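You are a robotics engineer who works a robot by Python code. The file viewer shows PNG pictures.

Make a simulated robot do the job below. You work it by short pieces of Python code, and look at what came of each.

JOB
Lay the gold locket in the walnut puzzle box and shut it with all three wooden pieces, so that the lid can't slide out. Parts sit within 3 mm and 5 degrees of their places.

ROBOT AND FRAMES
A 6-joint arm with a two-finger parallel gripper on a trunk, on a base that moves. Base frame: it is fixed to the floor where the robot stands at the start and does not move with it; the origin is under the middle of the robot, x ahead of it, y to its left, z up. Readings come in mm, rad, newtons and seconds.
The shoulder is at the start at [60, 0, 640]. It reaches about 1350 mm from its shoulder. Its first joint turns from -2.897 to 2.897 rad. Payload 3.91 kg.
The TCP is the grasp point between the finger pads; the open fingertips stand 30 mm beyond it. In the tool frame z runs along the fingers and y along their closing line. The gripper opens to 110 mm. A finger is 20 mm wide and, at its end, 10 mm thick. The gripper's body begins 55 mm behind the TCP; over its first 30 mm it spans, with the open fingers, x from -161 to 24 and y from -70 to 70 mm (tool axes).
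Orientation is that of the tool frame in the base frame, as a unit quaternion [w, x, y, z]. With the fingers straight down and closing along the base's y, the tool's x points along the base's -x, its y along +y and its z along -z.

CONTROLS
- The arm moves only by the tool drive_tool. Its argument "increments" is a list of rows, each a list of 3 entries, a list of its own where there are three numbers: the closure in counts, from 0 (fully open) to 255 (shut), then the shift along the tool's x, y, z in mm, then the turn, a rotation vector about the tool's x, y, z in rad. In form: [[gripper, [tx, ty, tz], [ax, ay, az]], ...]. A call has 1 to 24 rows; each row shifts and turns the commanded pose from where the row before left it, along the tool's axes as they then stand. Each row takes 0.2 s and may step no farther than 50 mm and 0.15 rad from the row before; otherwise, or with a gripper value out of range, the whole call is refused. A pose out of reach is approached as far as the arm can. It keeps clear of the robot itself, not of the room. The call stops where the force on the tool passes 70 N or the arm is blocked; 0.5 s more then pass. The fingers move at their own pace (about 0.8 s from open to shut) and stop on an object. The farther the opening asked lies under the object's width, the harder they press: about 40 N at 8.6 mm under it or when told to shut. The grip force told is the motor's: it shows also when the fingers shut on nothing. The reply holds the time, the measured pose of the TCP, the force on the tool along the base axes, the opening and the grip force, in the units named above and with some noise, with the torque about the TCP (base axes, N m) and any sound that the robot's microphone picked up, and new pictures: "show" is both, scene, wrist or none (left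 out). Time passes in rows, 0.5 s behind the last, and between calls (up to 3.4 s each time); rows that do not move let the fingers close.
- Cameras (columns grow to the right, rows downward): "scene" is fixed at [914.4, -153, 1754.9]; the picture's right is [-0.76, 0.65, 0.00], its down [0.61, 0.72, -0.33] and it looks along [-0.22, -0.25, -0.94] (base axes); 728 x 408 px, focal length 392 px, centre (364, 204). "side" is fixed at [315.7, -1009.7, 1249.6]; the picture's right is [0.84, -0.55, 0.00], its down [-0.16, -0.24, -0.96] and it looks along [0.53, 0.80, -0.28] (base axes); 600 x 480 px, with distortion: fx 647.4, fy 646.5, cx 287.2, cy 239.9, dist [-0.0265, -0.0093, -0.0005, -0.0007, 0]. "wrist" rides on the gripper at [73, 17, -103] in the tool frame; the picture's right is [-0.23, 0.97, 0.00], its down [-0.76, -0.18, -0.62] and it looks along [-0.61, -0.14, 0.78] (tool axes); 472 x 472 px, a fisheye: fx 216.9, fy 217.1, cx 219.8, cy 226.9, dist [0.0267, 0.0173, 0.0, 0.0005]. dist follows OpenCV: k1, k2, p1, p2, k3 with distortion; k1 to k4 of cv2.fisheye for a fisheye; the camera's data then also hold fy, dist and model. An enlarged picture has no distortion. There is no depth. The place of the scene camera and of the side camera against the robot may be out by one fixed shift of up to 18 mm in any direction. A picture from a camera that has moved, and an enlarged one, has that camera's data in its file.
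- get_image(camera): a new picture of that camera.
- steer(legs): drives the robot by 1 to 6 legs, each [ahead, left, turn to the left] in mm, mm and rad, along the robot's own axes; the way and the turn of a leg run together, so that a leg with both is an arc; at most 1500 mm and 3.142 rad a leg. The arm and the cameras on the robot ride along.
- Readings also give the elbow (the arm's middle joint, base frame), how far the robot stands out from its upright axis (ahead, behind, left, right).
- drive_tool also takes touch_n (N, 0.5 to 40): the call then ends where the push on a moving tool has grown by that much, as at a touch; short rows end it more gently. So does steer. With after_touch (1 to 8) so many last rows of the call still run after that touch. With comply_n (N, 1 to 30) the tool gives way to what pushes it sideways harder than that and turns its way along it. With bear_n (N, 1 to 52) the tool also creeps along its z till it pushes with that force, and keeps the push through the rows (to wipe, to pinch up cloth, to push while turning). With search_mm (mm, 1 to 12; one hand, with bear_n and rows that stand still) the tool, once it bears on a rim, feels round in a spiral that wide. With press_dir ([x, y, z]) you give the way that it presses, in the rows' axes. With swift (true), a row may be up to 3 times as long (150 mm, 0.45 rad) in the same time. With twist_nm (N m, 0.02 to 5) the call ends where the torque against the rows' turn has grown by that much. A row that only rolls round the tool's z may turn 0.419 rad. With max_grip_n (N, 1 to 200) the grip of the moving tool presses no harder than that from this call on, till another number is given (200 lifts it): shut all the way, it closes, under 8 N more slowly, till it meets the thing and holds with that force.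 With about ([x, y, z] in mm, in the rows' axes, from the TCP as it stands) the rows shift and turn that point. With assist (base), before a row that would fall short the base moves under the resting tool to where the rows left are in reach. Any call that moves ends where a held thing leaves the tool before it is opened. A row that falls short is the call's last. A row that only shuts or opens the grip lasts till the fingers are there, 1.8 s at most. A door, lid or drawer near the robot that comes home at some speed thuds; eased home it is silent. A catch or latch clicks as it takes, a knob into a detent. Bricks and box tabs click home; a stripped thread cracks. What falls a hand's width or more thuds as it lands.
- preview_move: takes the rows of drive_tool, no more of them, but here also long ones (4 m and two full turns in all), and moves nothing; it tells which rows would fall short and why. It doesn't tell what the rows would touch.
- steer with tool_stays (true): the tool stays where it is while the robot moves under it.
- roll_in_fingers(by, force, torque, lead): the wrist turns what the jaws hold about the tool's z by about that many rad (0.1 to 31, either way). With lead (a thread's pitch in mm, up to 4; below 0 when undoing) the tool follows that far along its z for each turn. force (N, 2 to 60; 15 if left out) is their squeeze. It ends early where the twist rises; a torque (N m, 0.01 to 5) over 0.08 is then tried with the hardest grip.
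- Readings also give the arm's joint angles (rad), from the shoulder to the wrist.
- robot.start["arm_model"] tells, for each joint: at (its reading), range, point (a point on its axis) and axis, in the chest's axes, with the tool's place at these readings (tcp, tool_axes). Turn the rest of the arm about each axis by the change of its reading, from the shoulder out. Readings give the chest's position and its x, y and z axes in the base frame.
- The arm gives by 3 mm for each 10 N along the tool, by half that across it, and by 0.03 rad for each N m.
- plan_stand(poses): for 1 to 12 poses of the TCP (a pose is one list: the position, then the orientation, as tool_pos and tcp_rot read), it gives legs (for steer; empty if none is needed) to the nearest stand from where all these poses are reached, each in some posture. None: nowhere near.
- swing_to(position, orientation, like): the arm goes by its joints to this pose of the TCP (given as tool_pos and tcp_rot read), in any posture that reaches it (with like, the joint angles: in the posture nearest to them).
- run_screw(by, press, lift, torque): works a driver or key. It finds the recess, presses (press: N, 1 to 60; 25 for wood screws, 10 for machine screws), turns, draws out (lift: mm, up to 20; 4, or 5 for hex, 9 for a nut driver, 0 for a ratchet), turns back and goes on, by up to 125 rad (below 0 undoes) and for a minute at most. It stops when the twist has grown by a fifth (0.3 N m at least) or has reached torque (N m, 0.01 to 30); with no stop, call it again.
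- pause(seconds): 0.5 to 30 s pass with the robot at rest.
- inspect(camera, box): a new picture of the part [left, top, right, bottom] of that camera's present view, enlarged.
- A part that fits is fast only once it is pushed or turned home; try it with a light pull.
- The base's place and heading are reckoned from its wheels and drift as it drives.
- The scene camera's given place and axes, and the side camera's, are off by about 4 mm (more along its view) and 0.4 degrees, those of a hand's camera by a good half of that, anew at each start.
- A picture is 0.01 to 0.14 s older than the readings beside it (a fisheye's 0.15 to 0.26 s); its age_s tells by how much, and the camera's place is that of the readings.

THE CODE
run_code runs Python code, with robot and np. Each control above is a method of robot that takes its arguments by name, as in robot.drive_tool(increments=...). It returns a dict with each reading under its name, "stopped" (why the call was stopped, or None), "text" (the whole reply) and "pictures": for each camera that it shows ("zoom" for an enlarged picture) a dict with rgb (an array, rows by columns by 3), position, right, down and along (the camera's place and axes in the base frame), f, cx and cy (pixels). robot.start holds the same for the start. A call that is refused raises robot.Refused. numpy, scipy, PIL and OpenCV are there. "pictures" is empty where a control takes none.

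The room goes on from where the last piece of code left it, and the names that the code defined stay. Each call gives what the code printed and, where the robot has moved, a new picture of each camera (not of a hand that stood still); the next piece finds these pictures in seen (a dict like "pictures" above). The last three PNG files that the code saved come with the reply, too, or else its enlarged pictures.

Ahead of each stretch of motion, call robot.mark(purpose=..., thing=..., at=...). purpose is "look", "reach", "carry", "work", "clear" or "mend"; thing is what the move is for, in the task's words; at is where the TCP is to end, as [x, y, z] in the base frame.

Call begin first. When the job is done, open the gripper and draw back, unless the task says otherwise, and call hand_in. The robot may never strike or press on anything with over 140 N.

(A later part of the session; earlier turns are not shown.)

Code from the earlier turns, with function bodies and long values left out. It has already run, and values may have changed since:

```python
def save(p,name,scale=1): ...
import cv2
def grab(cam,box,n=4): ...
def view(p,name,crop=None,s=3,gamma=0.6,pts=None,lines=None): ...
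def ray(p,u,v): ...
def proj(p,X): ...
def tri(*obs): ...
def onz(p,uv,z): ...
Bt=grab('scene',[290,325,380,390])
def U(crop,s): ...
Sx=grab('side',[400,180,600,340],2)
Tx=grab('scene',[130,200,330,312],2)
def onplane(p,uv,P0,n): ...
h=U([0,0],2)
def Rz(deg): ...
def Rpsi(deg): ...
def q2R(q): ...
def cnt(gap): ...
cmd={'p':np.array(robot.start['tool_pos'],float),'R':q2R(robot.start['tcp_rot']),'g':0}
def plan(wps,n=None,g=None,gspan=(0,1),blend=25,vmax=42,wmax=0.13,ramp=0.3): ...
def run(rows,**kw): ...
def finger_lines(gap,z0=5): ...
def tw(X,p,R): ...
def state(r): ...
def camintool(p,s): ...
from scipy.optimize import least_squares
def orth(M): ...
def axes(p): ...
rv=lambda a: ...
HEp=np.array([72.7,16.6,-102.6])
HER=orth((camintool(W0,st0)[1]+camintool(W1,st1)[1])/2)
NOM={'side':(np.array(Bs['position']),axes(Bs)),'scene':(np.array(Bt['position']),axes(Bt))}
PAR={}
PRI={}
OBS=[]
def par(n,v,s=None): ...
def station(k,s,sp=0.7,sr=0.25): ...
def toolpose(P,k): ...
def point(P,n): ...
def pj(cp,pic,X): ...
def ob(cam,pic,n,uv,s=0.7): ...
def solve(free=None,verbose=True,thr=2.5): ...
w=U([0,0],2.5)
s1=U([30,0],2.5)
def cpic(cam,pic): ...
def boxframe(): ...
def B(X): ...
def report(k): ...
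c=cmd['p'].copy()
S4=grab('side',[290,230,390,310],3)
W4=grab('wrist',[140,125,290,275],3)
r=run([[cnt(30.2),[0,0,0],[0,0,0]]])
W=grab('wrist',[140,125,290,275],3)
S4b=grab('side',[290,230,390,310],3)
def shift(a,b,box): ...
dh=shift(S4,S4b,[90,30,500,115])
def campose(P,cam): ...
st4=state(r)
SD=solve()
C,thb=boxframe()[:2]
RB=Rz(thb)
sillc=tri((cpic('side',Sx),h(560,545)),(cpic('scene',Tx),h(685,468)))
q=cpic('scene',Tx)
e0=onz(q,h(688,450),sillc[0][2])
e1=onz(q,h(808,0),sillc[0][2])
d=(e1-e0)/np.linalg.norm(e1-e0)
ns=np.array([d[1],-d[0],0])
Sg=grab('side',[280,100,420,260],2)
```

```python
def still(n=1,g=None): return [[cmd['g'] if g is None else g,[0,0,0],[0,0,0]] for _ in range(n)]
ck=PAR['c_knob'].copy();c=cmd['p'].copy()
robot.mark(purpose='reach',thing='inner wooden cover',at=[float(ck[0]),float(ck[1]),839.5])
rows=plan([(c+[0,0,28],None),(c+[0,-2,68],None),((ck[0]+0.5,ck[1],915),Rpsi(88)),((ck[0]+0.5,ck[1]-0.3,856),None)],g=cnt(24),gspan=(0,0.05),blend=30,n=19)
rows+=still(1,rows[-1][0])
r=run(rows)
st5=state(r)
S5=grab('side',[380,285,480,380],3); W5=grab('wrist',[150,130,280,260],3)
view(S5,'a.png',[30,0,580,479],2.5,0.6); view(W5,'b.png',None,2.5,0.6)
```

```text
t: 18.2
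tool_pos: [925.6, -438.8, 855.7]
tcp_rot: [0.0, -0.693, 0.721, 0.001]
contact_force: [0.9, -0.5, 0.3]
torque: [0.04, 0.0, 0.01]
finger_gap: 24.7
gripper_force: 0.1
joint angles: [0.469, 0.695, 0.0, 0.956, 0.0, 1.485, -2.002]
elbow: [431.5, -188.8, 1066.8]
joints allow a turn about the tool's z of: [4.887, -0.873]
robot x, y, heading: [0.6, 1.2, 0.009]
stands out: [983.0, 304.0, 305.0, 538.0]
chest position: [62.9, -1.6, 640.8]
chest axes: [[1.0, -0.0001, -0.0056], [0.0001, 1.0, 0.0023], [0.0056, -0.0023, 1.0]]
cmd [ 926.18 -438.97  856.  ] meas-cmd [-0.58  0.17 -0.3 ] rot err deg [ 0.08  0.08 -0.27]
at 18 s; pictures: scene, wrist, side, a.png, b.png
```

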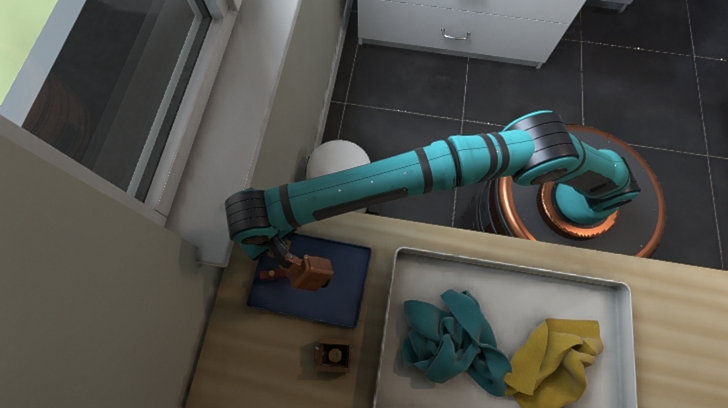

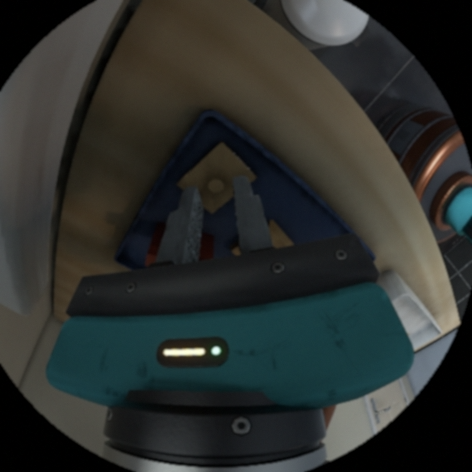

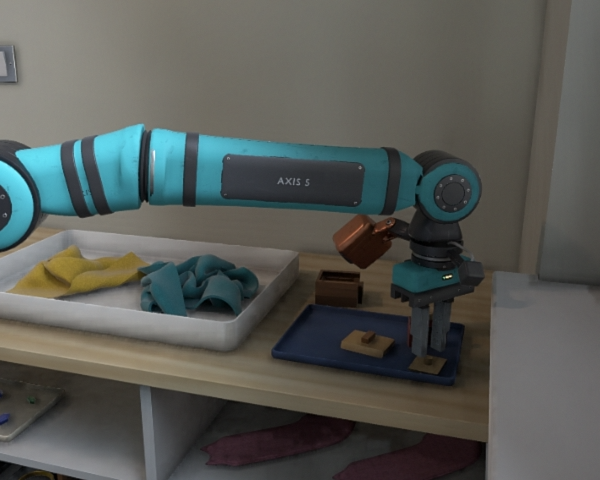

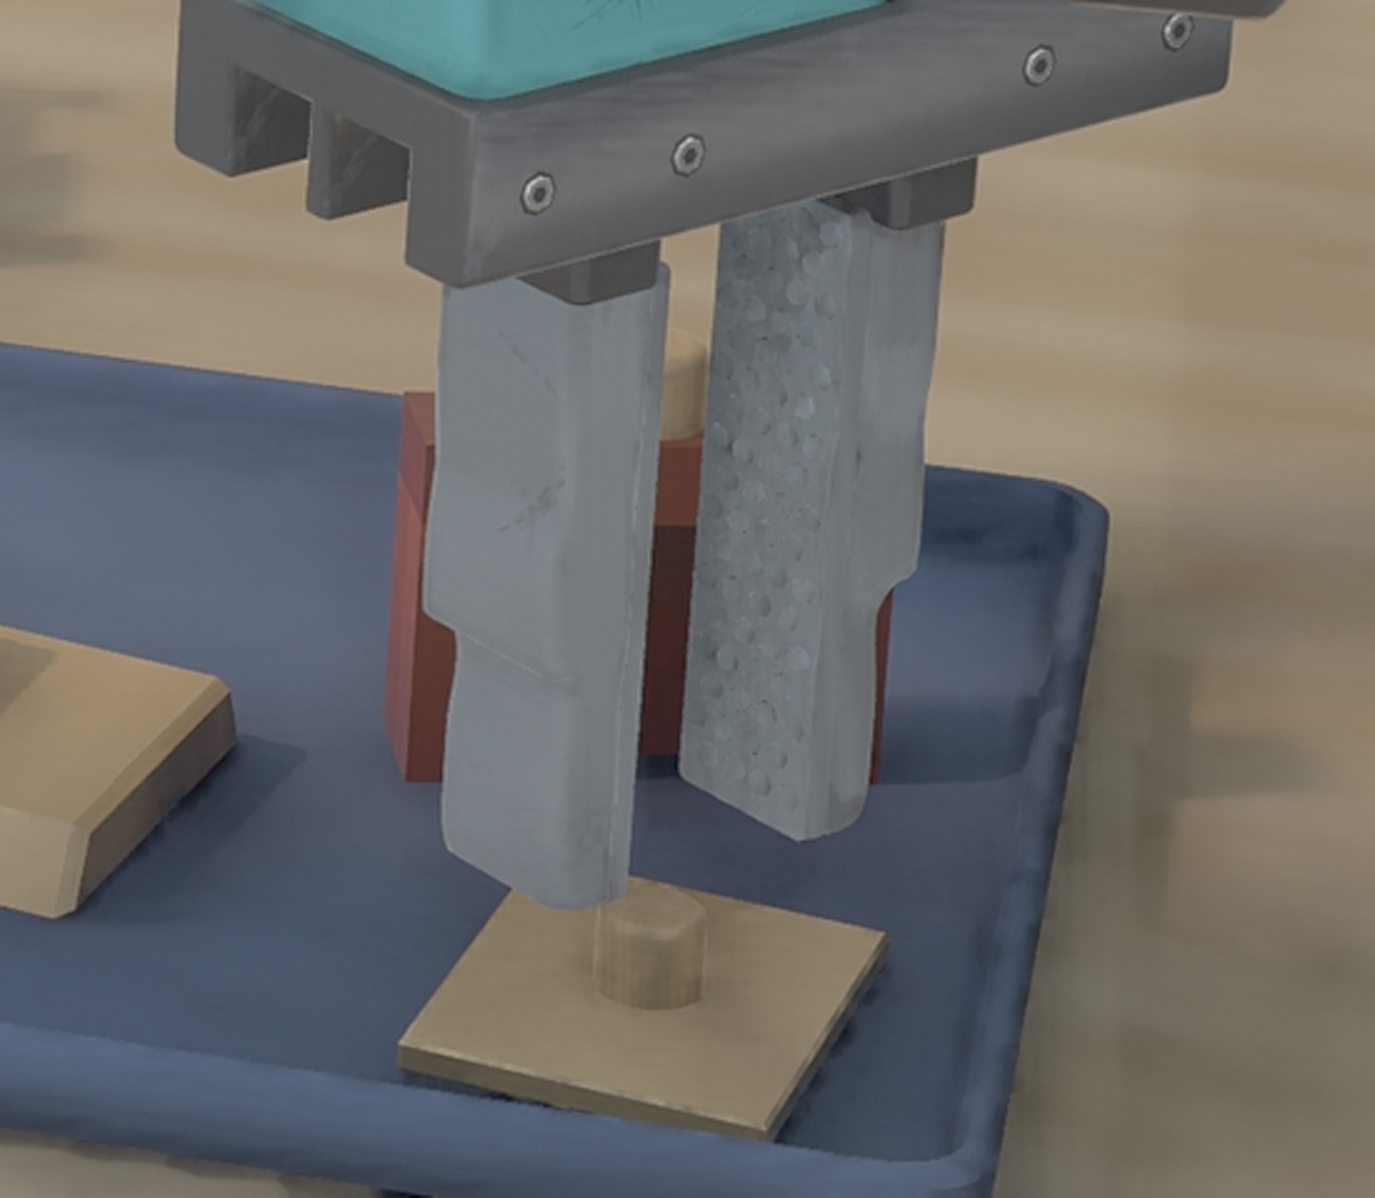

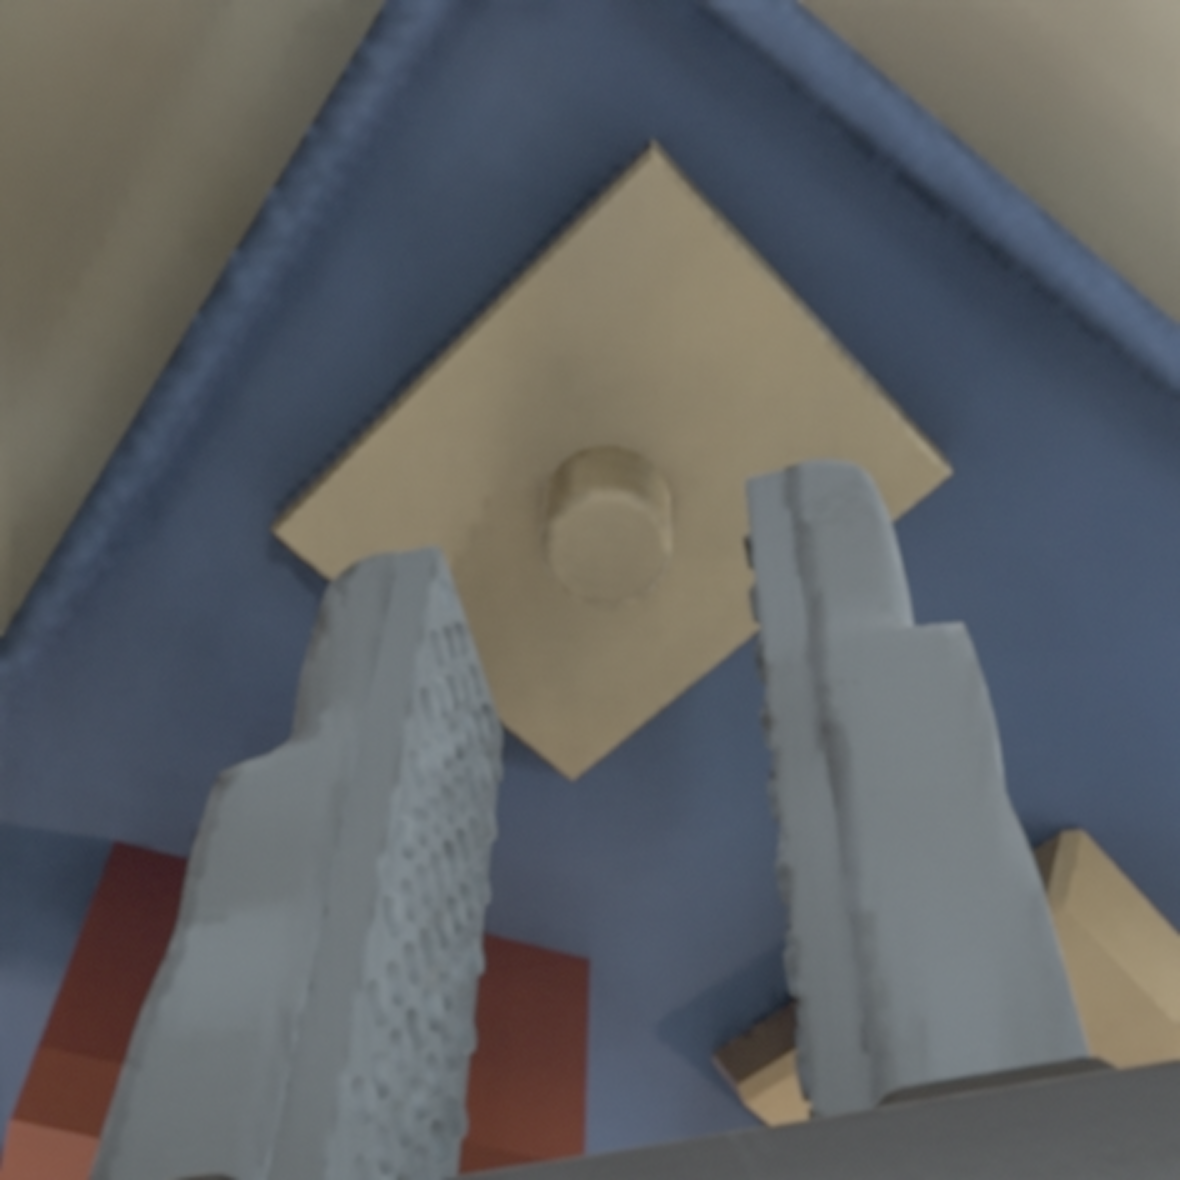

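```python
station(5,st5,0.8)
for j,q in {2:(539,192.5),1:(688.5,155),-1:(1040,65.5),-2:(1178,30.5)}.items(): ob('side',S5,('screw',5,1,j),s1(*q),0.4)
ob('side',S5,('pad',5,1,-1),s1(801,842),1);ob('side',S5,('pad',5,-1,-1),s1(678,777),1);ob('side',S5,('pad',5,1,1),s1(627,898),1)
ob(5,W5,('pad',5,1,-1),w(441,546),1.5);ob(5,W5,('pad',5,1,1),w(746,480),1.5)
for n,q in {'c_NR':(654,146),'c_NL':(953,473),'c_FL':(572,781),'c_FR':(272,531),'c_knob':(607,547),'k_bNL':(590,960),'l_bNR':(1081,828)}.items(): ob(5,W5,n,w(*q),1.0)
SD=solve();C,thb=boxframe()[:2];RB=Rz(thb);print(boxframe());report(5)
def rect(pre,ks=('NL','NR','FL','FR')):
    Q=[PAR[pre+k] for k in ks];Cc=np.mean(Q,0);a=Q[1]-Q[0]+Q[3]-Q[2];b=Q[2]-Q[0]+Q[3]-Q[1]
    return Cc,np.degrees(np.arctan2(a[1],a[0])),np.degrees(np.arctan2(b[1],b[0]))-90,np.linalg.norm(a)/2,np.linalg.norm(b)/2
print(rect('c_'),rect('k_'),rect('l_t'),sep='\n')
p,R,g=toolpose(PAR,5);print('cover top centre - tip',rect('c_')[0]-(p+R@[0,0,30]),PAR['c_knob']-(p+R@[0,0,30]))
Bt2=grab('scene',[290,325,380,390]);print(shift(Bt,Bt2,[220,70,300,310]));view(Bt2,'a.png',[210,60,500,320],4)
```

```text
cost 56.493642433699534 n 407 175
  big side ('pad', 5, 1, 1) [-3.16 -0.79]
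(array([ 977.02, -166.01,  844.13]), np.float64(-44.27209463485665), np.float64(-44.308172288492635), np.float64(72.0558081039734), np.float64(63.890526019964724))
tip in box [ 152.8  -230.87  -17.87] true-cmd [-0.81  0.82  0.25] rot vs cmd [ 0.08  0.36 -0.17]
(array([ 925.81, -439.1 ,  807.74]), np.float64(-61.66859420116397), np.float64(-61.363470757184416), np.float64(41.18741872472795), np.float64(51.156786858626994))
(array([ 972.12, -390.36,  847.48]), np.float64(-33.72527497388008), np.float64(-34.154145064191546), np.float64(56.11643374471794), np.float64(15.61136278617893))
(array([ 896.41, -344.76,  814.45]), np.float64(-63.6598159473457), np.float64(-63.258347312227535), np.float64(62.571723329650695), np.float64(45.08208390729024))
cover top centre - tip [  0.55  -1.12 -18.52] [ 0.5  -1.25 -8.58]
[-0.42 -0.01]
at 18 s; pictures: a.png
```

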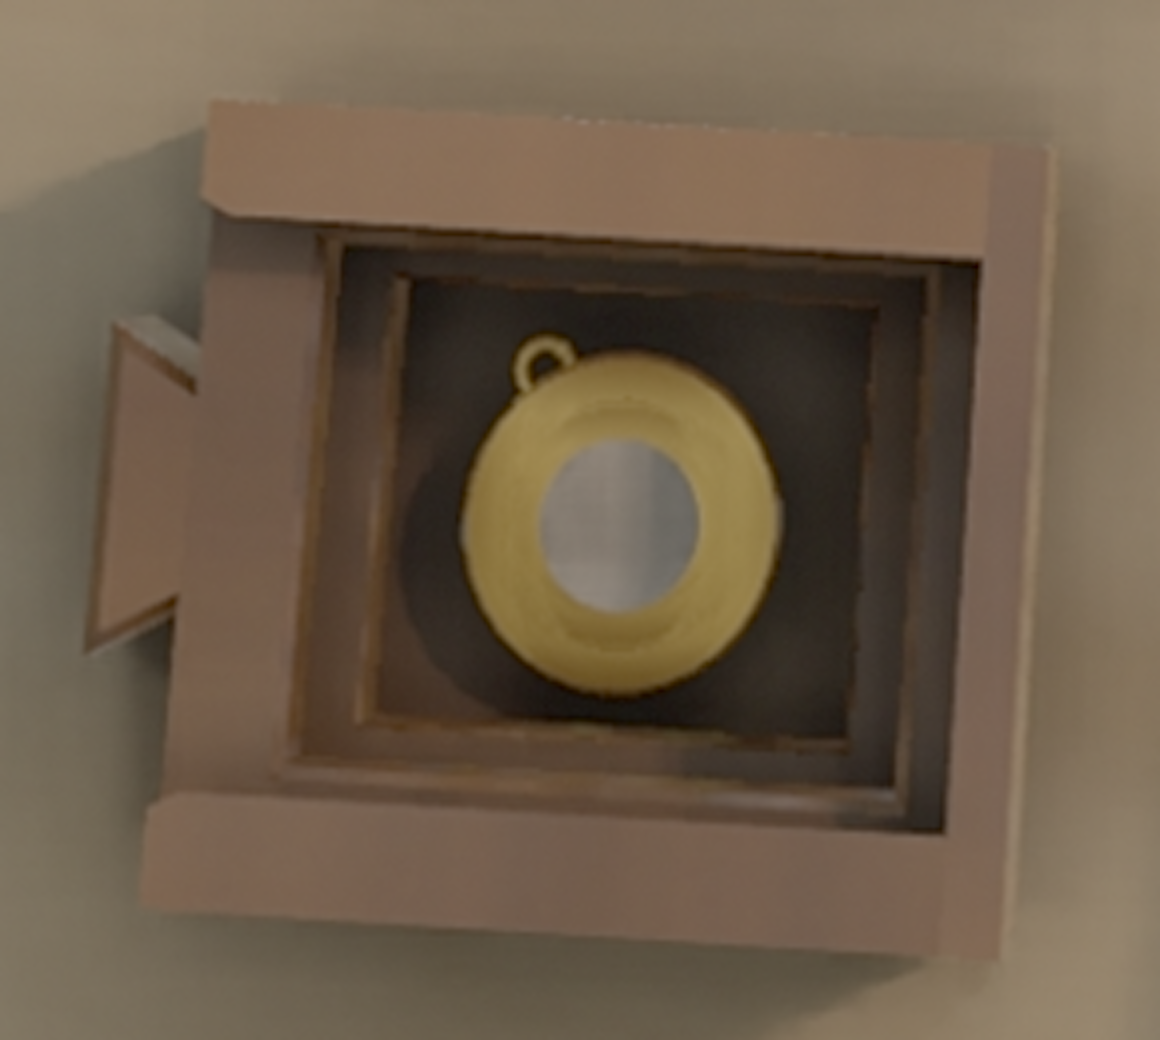

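```python
c=cmd['p'].copy()
rows=plan([(c+[0.5,-1.1,-17.1],None)],n=4,g=cnt(20))
rows+=still(1,rows[-1][0])+still(1,255)
r=run(rows,max_grip_n=18)
st6=state(r)
S6=grab('side',[380,298,480,378],3); W6=grab('wrist',[150,130,280,260],3)
view(S6,'a.png',[30,0,580,479],2.5,0.6); view(W6,'b.png',None,2.5,0.6)
```

```text
t: 20.1
tool_pos: [925.5, -440.2, 839.8]
tcp_rot: [0.0, -0.693, 0.721, 0.001]
contact_force: [-0.3, 0.6, 0.1]
mean force: [0.02, -0.01, 0.02]
torque: [-0.01, -0.03, 0.02]
finger_gap: 10.7
gripper_force: 17.2
joint angles: [0.471, 0.698, 0.0, 0.981, 0.0, 1.457, -2.004]
elbow: [431.7, -189.3, 1066.9]
joints allow a turn about the tool's z of: [4.887, -0.873]
robot x, y, heading: [0.6, 1.2, 0.009]
stands out: [984.0, 304.0, 305.0, 540.0]
chest position: [62.9, -1.6, 640.8]
chest axes: [[1.0, 0.0, -0.0056], [0.0, 1.0, 0.0024], [0.0056, -0.0024, 1.0]]
cmd [ 926.68 -440.07  838.9 ] meas-cmd [-1.18 -0.13  0.9 ] rot err deg [ 0.08  0.08 -0.27]
at 20 s; pictures: scene, wrist, side, a.png, b.png
```

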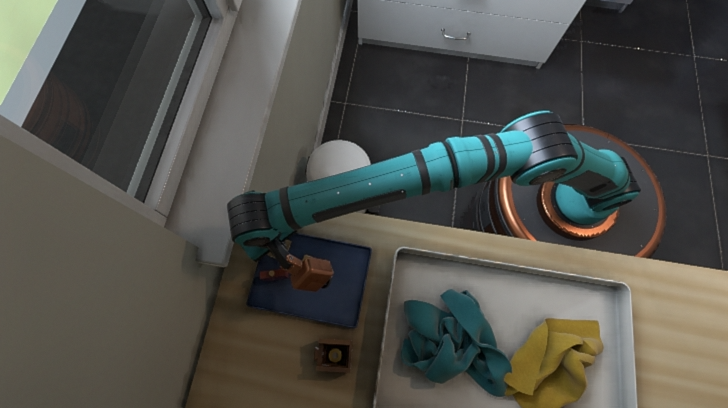

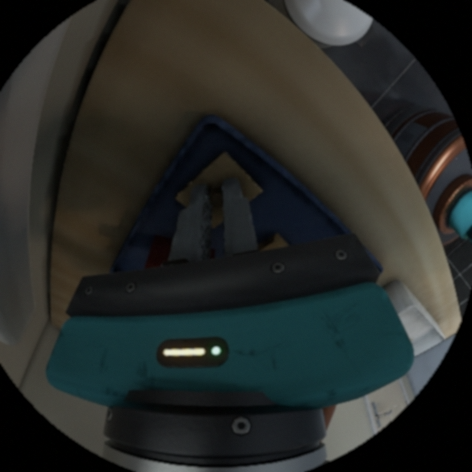

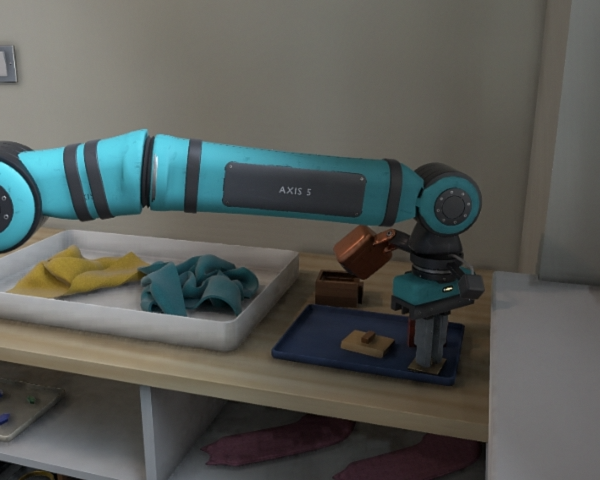

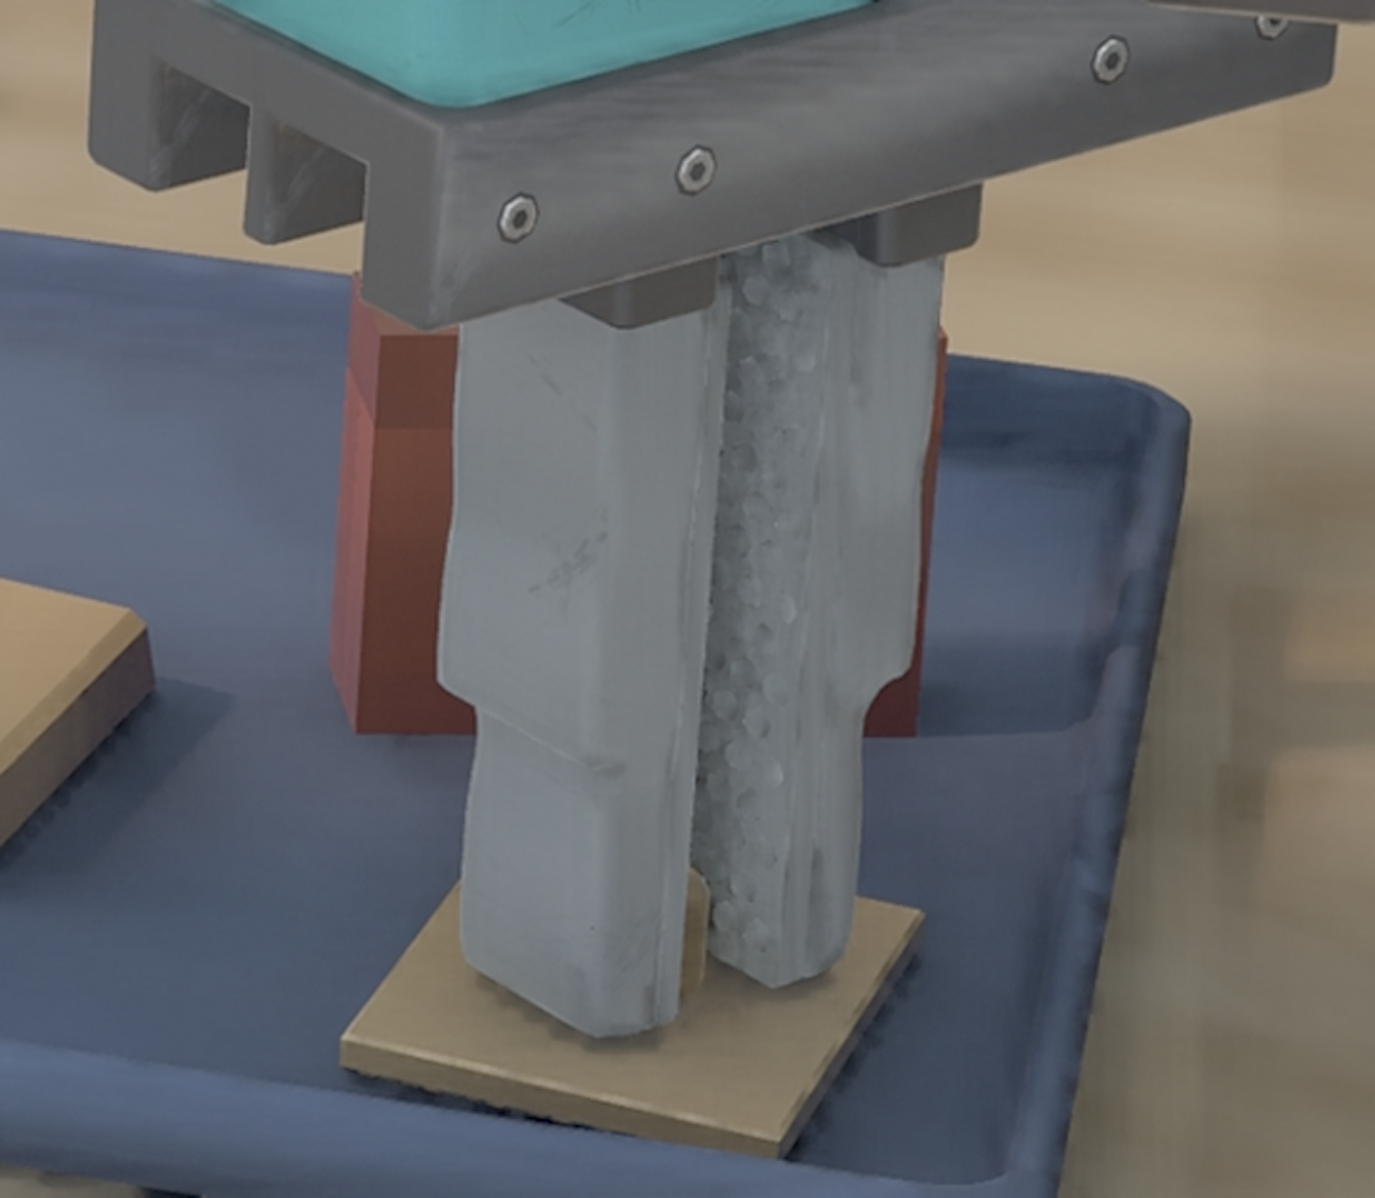

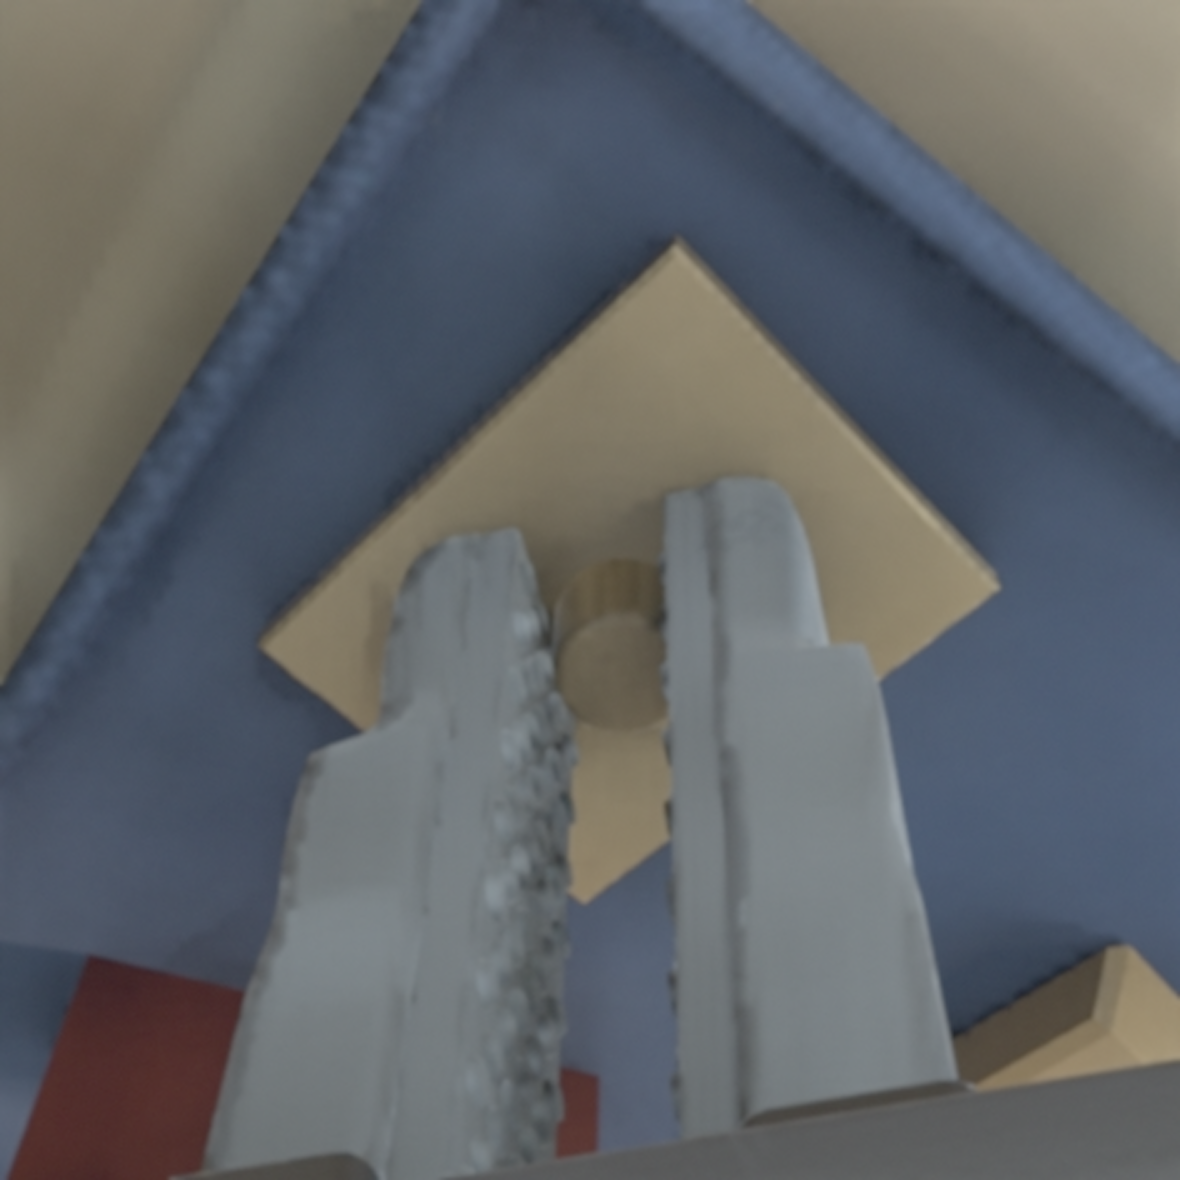

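```python
c=cmd['p'].copy();psi=88+(-44.29-28.5)-0.2
robot.mark(purpose='carry',thing='inner wooden cover',at=[float(C[0]),float(C[1]),854.5])
rows=plan([(c+[-2,0,76],None),((C[0],C[1]-2,912),Rpsi(psi)),((C[0]+0.3,C[1]-0.4,882.5),None)],blend=32,n=19)+still(2)
r=run(rows)
st7=state(r)
S7=grab('side',[290,218,390,298],3); W7=grab('wrist',[150,130,280,260],3)
view(S7,'a.png',[30,0,580,479],2.5,0.6); view(W7,'b.png',None,2.5,0.55)
```

```text
t: 24.4
tool_pos: [976.8, -166.2, 881.0]
tcp_rot: [-0.002, -0.132, 0.991, 0.001]
contact_force: [0.0, -0.4, -0.6]
mean force: [0.11, -0.06, -0.3]
torque: [-0.01, -0.01, -0.01]
finger_gap: 10.7
gripper_force: 17.3
joint angles: [0.18, 0.609, 0.0, 1.058, 0.002, 1.473, -0.445]
elbow: [431.5, -66.3, 1101.1]
joints allow a turn about the tool's z of: [3.316, -2.443]
robot x, y, heading: [0.6, 1.2, 0.009]
stands out: [1132.0, 304.0, 305.0, 305.0]
chest position: [62.8, -0.7, 638.5]
chest axes: [[1.0, 0.0001, -0.0057], [-0.0001, 1.0, 0.0009], [0.0057, -0.0009, 1.0]]
cmd [ 977.32 -166.41  882.5 ] meas-cmd [-0.52  0.21 -1.5 ] rot err deg [0.08 0.24 0.16]
at 24 s; pictures: scene, wrist, side, a.png, b.png
```

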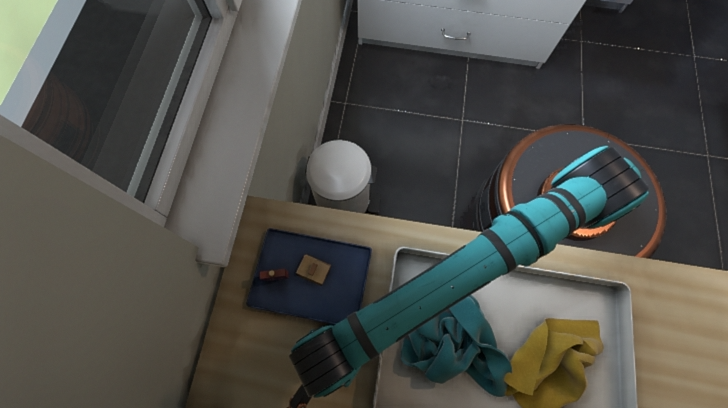

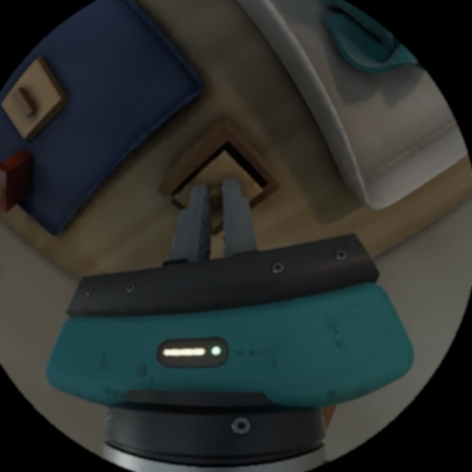

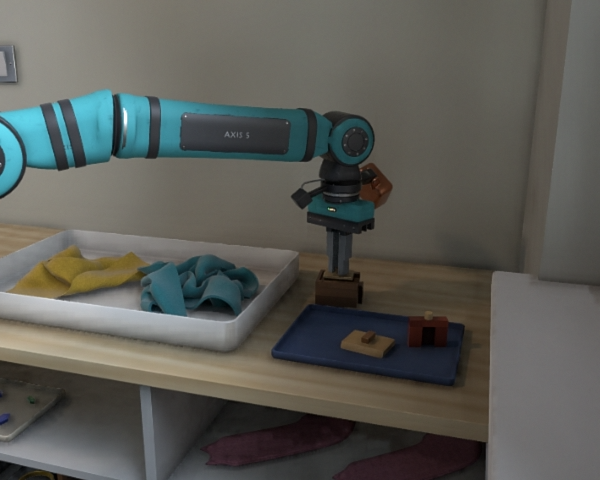

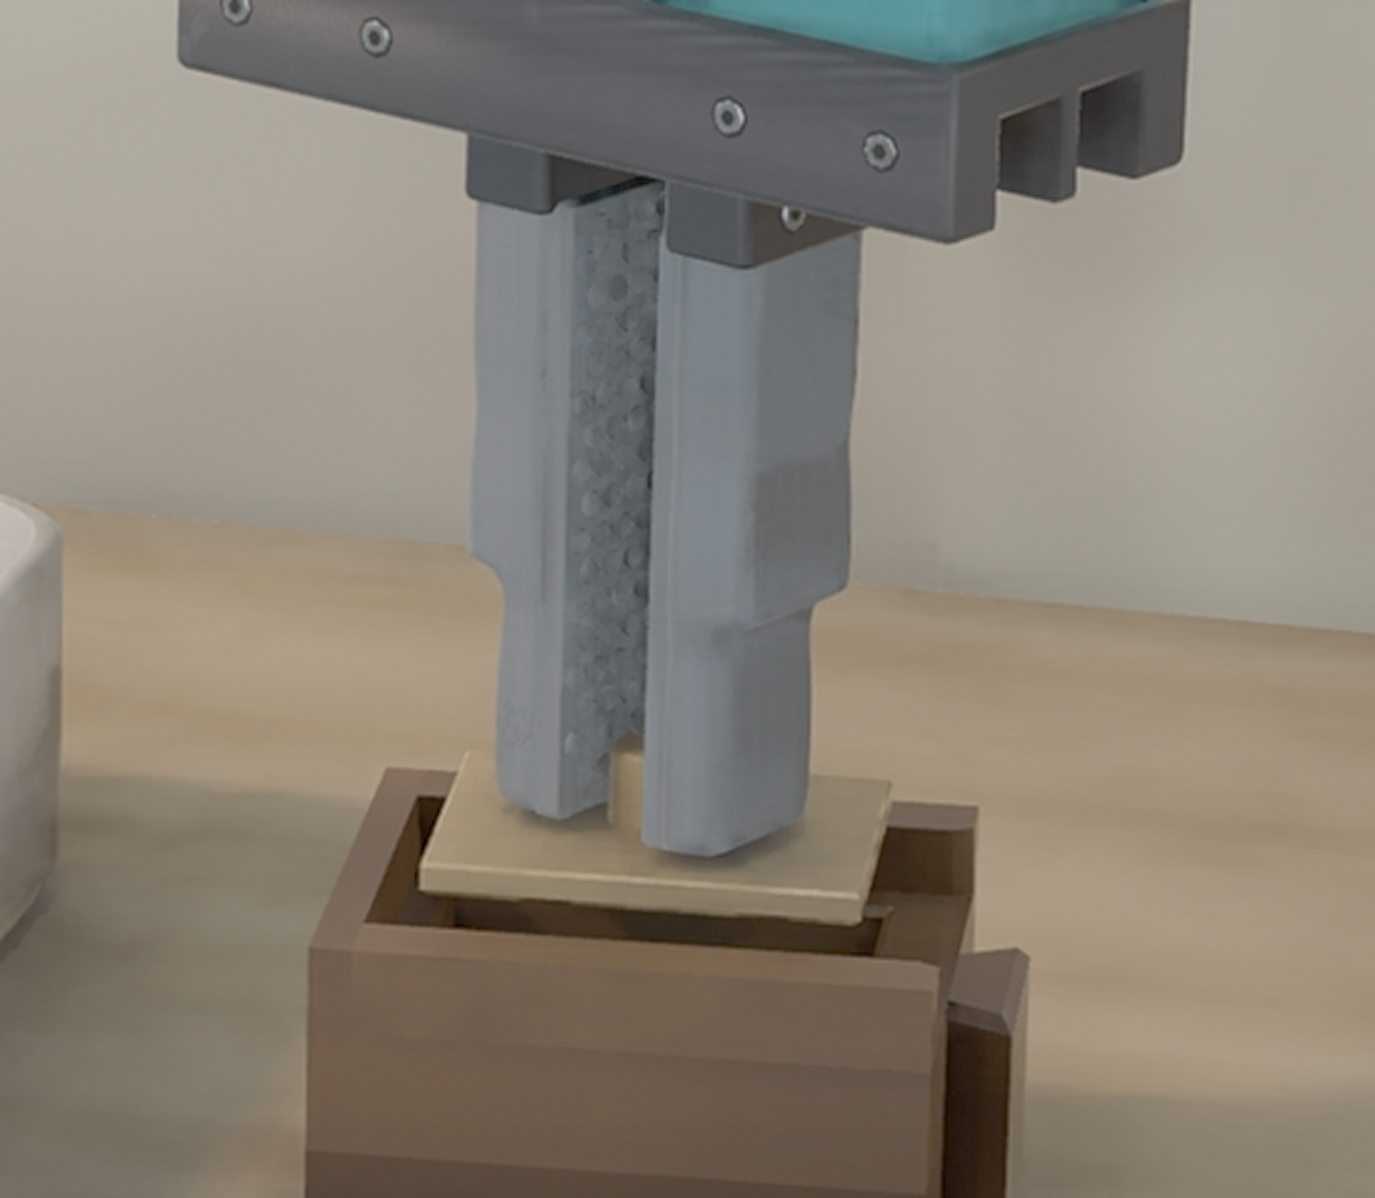

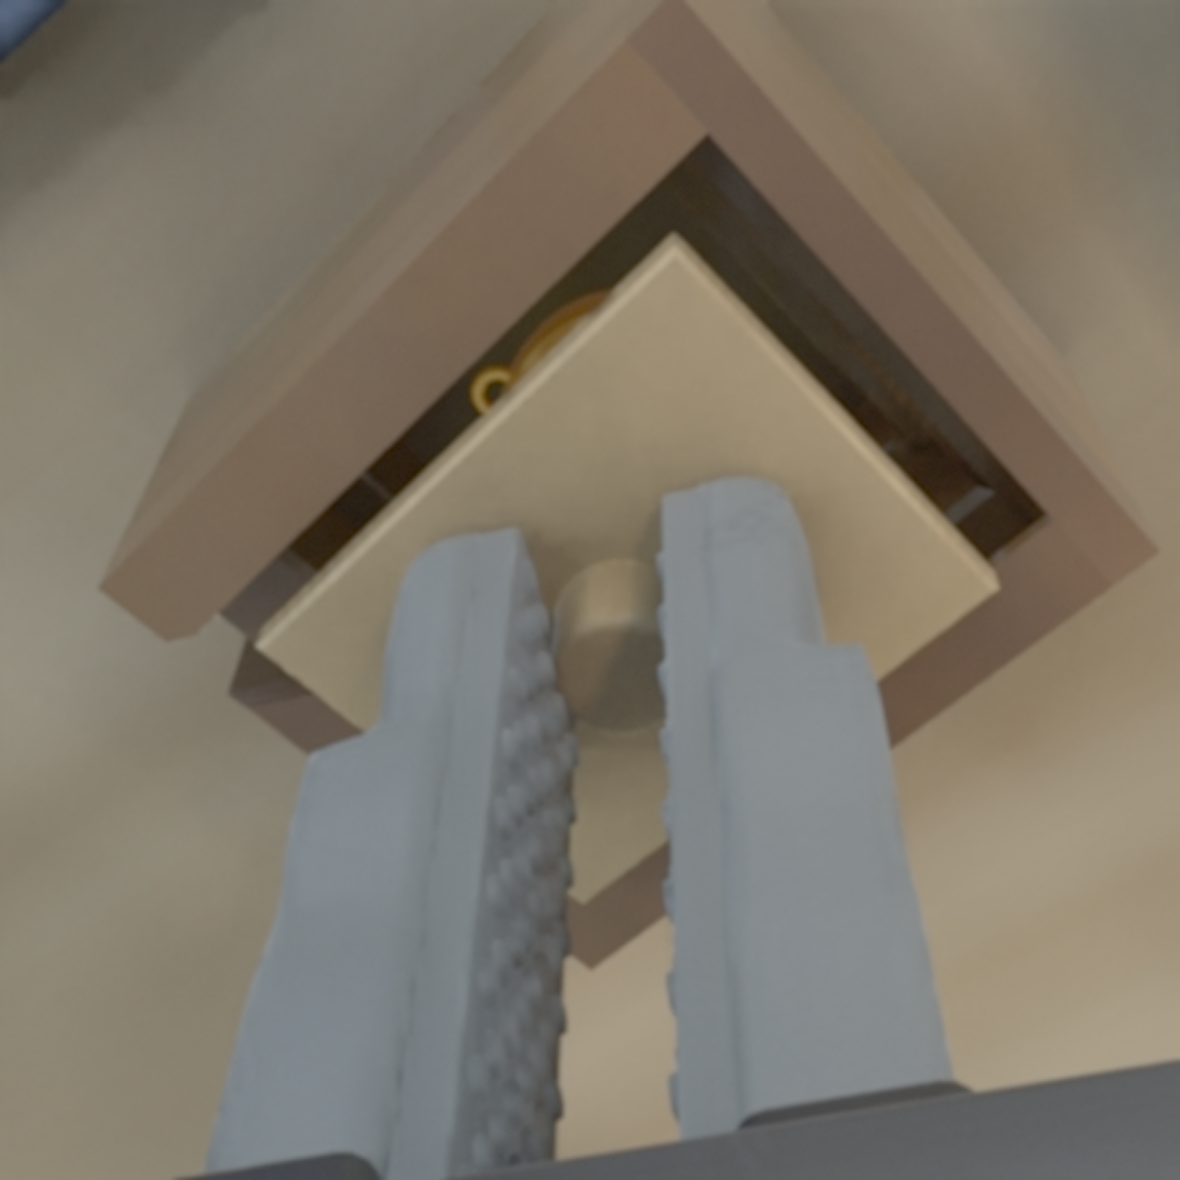

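```python
bl,bw=boxframe()[3]/2,boxframe()[4]/2
BM={'NL':(-bl,-bw,0),'NR':(bl,-bw,0),'FL':(-bl,bw,0),'FR':(bl,bw,0)}
for k in('iNL','iFL','tenN','tenF','bNL','bNR','pocFR','pocFL'): BM[k]=tuple(B(PAR['b_'+k]))
BM['bFL']=(-bl,bw,BM['bNL'][2]);BM['bFR']=(bl,bw,BM['bNL'][2])
print({k:np.round(v_,2).tolist() for k,v_ in BM.items()})
box={'C':C.copy(),'th':-44.29}
def localfit(k,s,obs,M=None,init=None,sbox=(0.5,0.5,0.5),stilt=2,update=True):
    station(k,s,1.0,0.25)
    def un(x):
        P=dict(PAR);P['st%s'%k]=np.r_[x[:6],0]
        bc=box['C']+[x[6],x[7],0];bR=Rz(box['th']+x[8])
        return P,bc,bR,bc+bR@x[9:12],bR@rv(x[12:15])
    def res(x):
        P,bc,bR,oc,oR=un(x);out=[]
        for cam,pic,kind,n,uv,sg in obs:
            if kind=='s': X=point(P,('screw',k,1,n) if np.isscalar(n) else ('screw',k,*n))
            elif kind=='b': X=bc+bR@np.array(BM[n] if isinstance(n,str) else n)
            else: X=oc+oR@np.array(M[n] if isinstance(n,str) else n)
            out.append((pj(campose(P,k if cam=='wrist' else cam),pic,X)-np.array(uv))/sg)
        out+=[x[:6]/np.array([1,1,1,.25,.25,.25]),x[6:9]/np.array(sbox),(x[9:12]-x0[9:12])/30,x[12:15]/np.array([stilt,stilt,10])]
        return np.concatenate(out)
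    x0=np.r_[np.zeros(9),init if init is not None else np.zeros(3),np.zeros(3)]
    so=least_squares(res,x0,loss='soft_l1',f_scale=2);x=so.x;sd=np.sqrt(np.diag(np.linalg.inv(so.jac.T@so.jac)))
    for i,o in enumerate(obs):
        e=so.fun[2*i:2*i+2]
        if np.abs(e).max()>1.8: print('  big',o[0],o[2],o[3],e*o[5])
    P,bc,bR,oc,oR=un(x);PAR['st%s'%k]=P['st%s'%k]
    print('cost',so.cost,'tool d',x[:6],'box d',x[6:9],'\npart in box',x[9:12],sd[9:12],'rot',x[12:],sd[12:])
    p,R,_=toolpose(P,k);print('tip in box',(p+R@[0,0,30]-bc)@bR,'true-cmd (box axes)',(p-s['cp'])@bR,'part in tool',R.T@(oc-p))
    if update: box['C']=bc;box['th']+=x[8]
    return dict(pos=x[9:12],rot=x[12:],oc=oc,oR=oR,p=p,R=R,bc=bc,bR=bR)
def O(cam,pic,f,kind,d,sg): return [(cam,pic,kind,n,f(*q),sg) for n,q in d.items()]
CM={'NL':(-25.55,-20.6,0),'NR':(25.55,-20.6,0),'FL':(-25.55,20.6,0),'FR':(25.55,20.6,0)}
obs=O('side',S7,s1,'s',{2:(236,6),1:(375.5,37.5),-1:(729,117),-2:(880,151)},0.4)
obs+=O('side',S7,s1,'b',{'NL':(309,947),'NR':(933,991),'FL':(386,768),'FR':(978,807)},0.6)
obs+=O('side',S7,s1,'o',{'NL':(421,866),'NR':(861,897),'FL':(467,752),'FR':(893,781)},0.6)
obs+=O('wrist',W7,w,'b',{'NR':(100,588),'FL':(1159,550),'FR':(590,970),'iNL':(709,134),'iFL':(1046,515),'tenN':(228,692)},0.8)
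obs+=O('wrist',W7,w,'o',{'NL':(675,243),'NR':(255,647),'FL':(1000,589),'FR':(583,905)},0.8)
F7=localfit(7,st7,obs,CM,[0,0,6])
```

```text
{'NL': [-36.03, -31.95, 0.0], 'NR': [36.03, -31.95, 0.0], 'FL': [-36.03, 31.95, 0.0], 'FR': [36.03, 31.95, 0.0], 'iNL': [-30.87, -22.59, 0.05], 'iFL': [-30.85, 22.55, -0.12], 'tenN': [43.94, -13.56, -11.93], 'tenF': [43.99, 13.32, -12.04], 'bNL': [-36.08, -31.95, -43.48], 'bNR': [35.99, -31.93, -43.49], 'pocFR': [26.91, 21.6, -9.86], 'pocFL': [-27.07, 21.99, -9.95], 'bFL': [-36.03, 31.95, -43.48], 'bFR': [36.03, 31.95, -43.48]}
  big wrist b iFL [1.51 0.67]
cost 8.61812329864857 tool d [ 0.13 -0.71  1.1  -0.03 -0.   -0.02] box d [ 0.02 -0.23  0.08] 
part in box [0.93 0.78 6.5 ] [0.09 0.15 0.14] rot [-0.06  0.19  0.08] [0.24 0.21 0.17]
tip in box [ 0.28 -0.63  7.97] true-cmd (box axes) [ 0.07 -0.63 -0.4 ] part in tool [-1.55  0.15 31.47]
at 24 s; pictures: none, as the robot has not moved
```

```python
c=cmd['p'].copy();RB=F7['bR']
rows=plan([(c+RB@[-0.95,-0.7,-4],None),(c+RB@[-0.95,-0.7,-28.6],None)],n=8,blend=2,ramp=0.15)+still(2)
r=run(rows,touch_n=3);print(r['stopped'])
st8=state(r)
S8=grab('side',[290,230,390,310],3); W8=grab('wrist',[140,120,290,270],3)
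view(S8,'a.png',[30,0,580,479],2.5,0.6); view(W8,'b.png',None,2.5,0.55)
```

```text
t: 26.6
tool_pos: [975.3, -165.7, 853.9]
tcp_rot: [-0.002, -0.132, 0.991, 0.001]
contact_force: [0.6, -0.2, 1.1]
mean force: [0.1, -0.07, 0.01]
torque: [-0.01, 0.04, -0.02]
finger_gap: 10.7
gripper_force: 17.1
joint angles: [0.18, 0.609, 0.0, 1.107, 0.002, 1.422, -0.445]
elbow: [432.6, -66.1, 1099.7]
joints allow a turn about the tool's z of: [3.316, -2.443]
robot x, y, heading: [0.6, 1.2, 0.009]
stands out: [1131.0, 304.0, 305.0, 305.0]
chest position: [62.8, -0.7, 638.5]
chest axes: [[1.0, 0.0, -0.0057], [0.0, 1.0, 0.0008], [0.0057, -0.0008, 1.0]]
cmd [ 976.15 -166.25  853.9 ] meas-cmd [-0.85  0.55  0.  ] rot err deg [0.08 0.24 0.16]
None
at 27 s; pictures: scene, wrist, side, a.png, b.png
```

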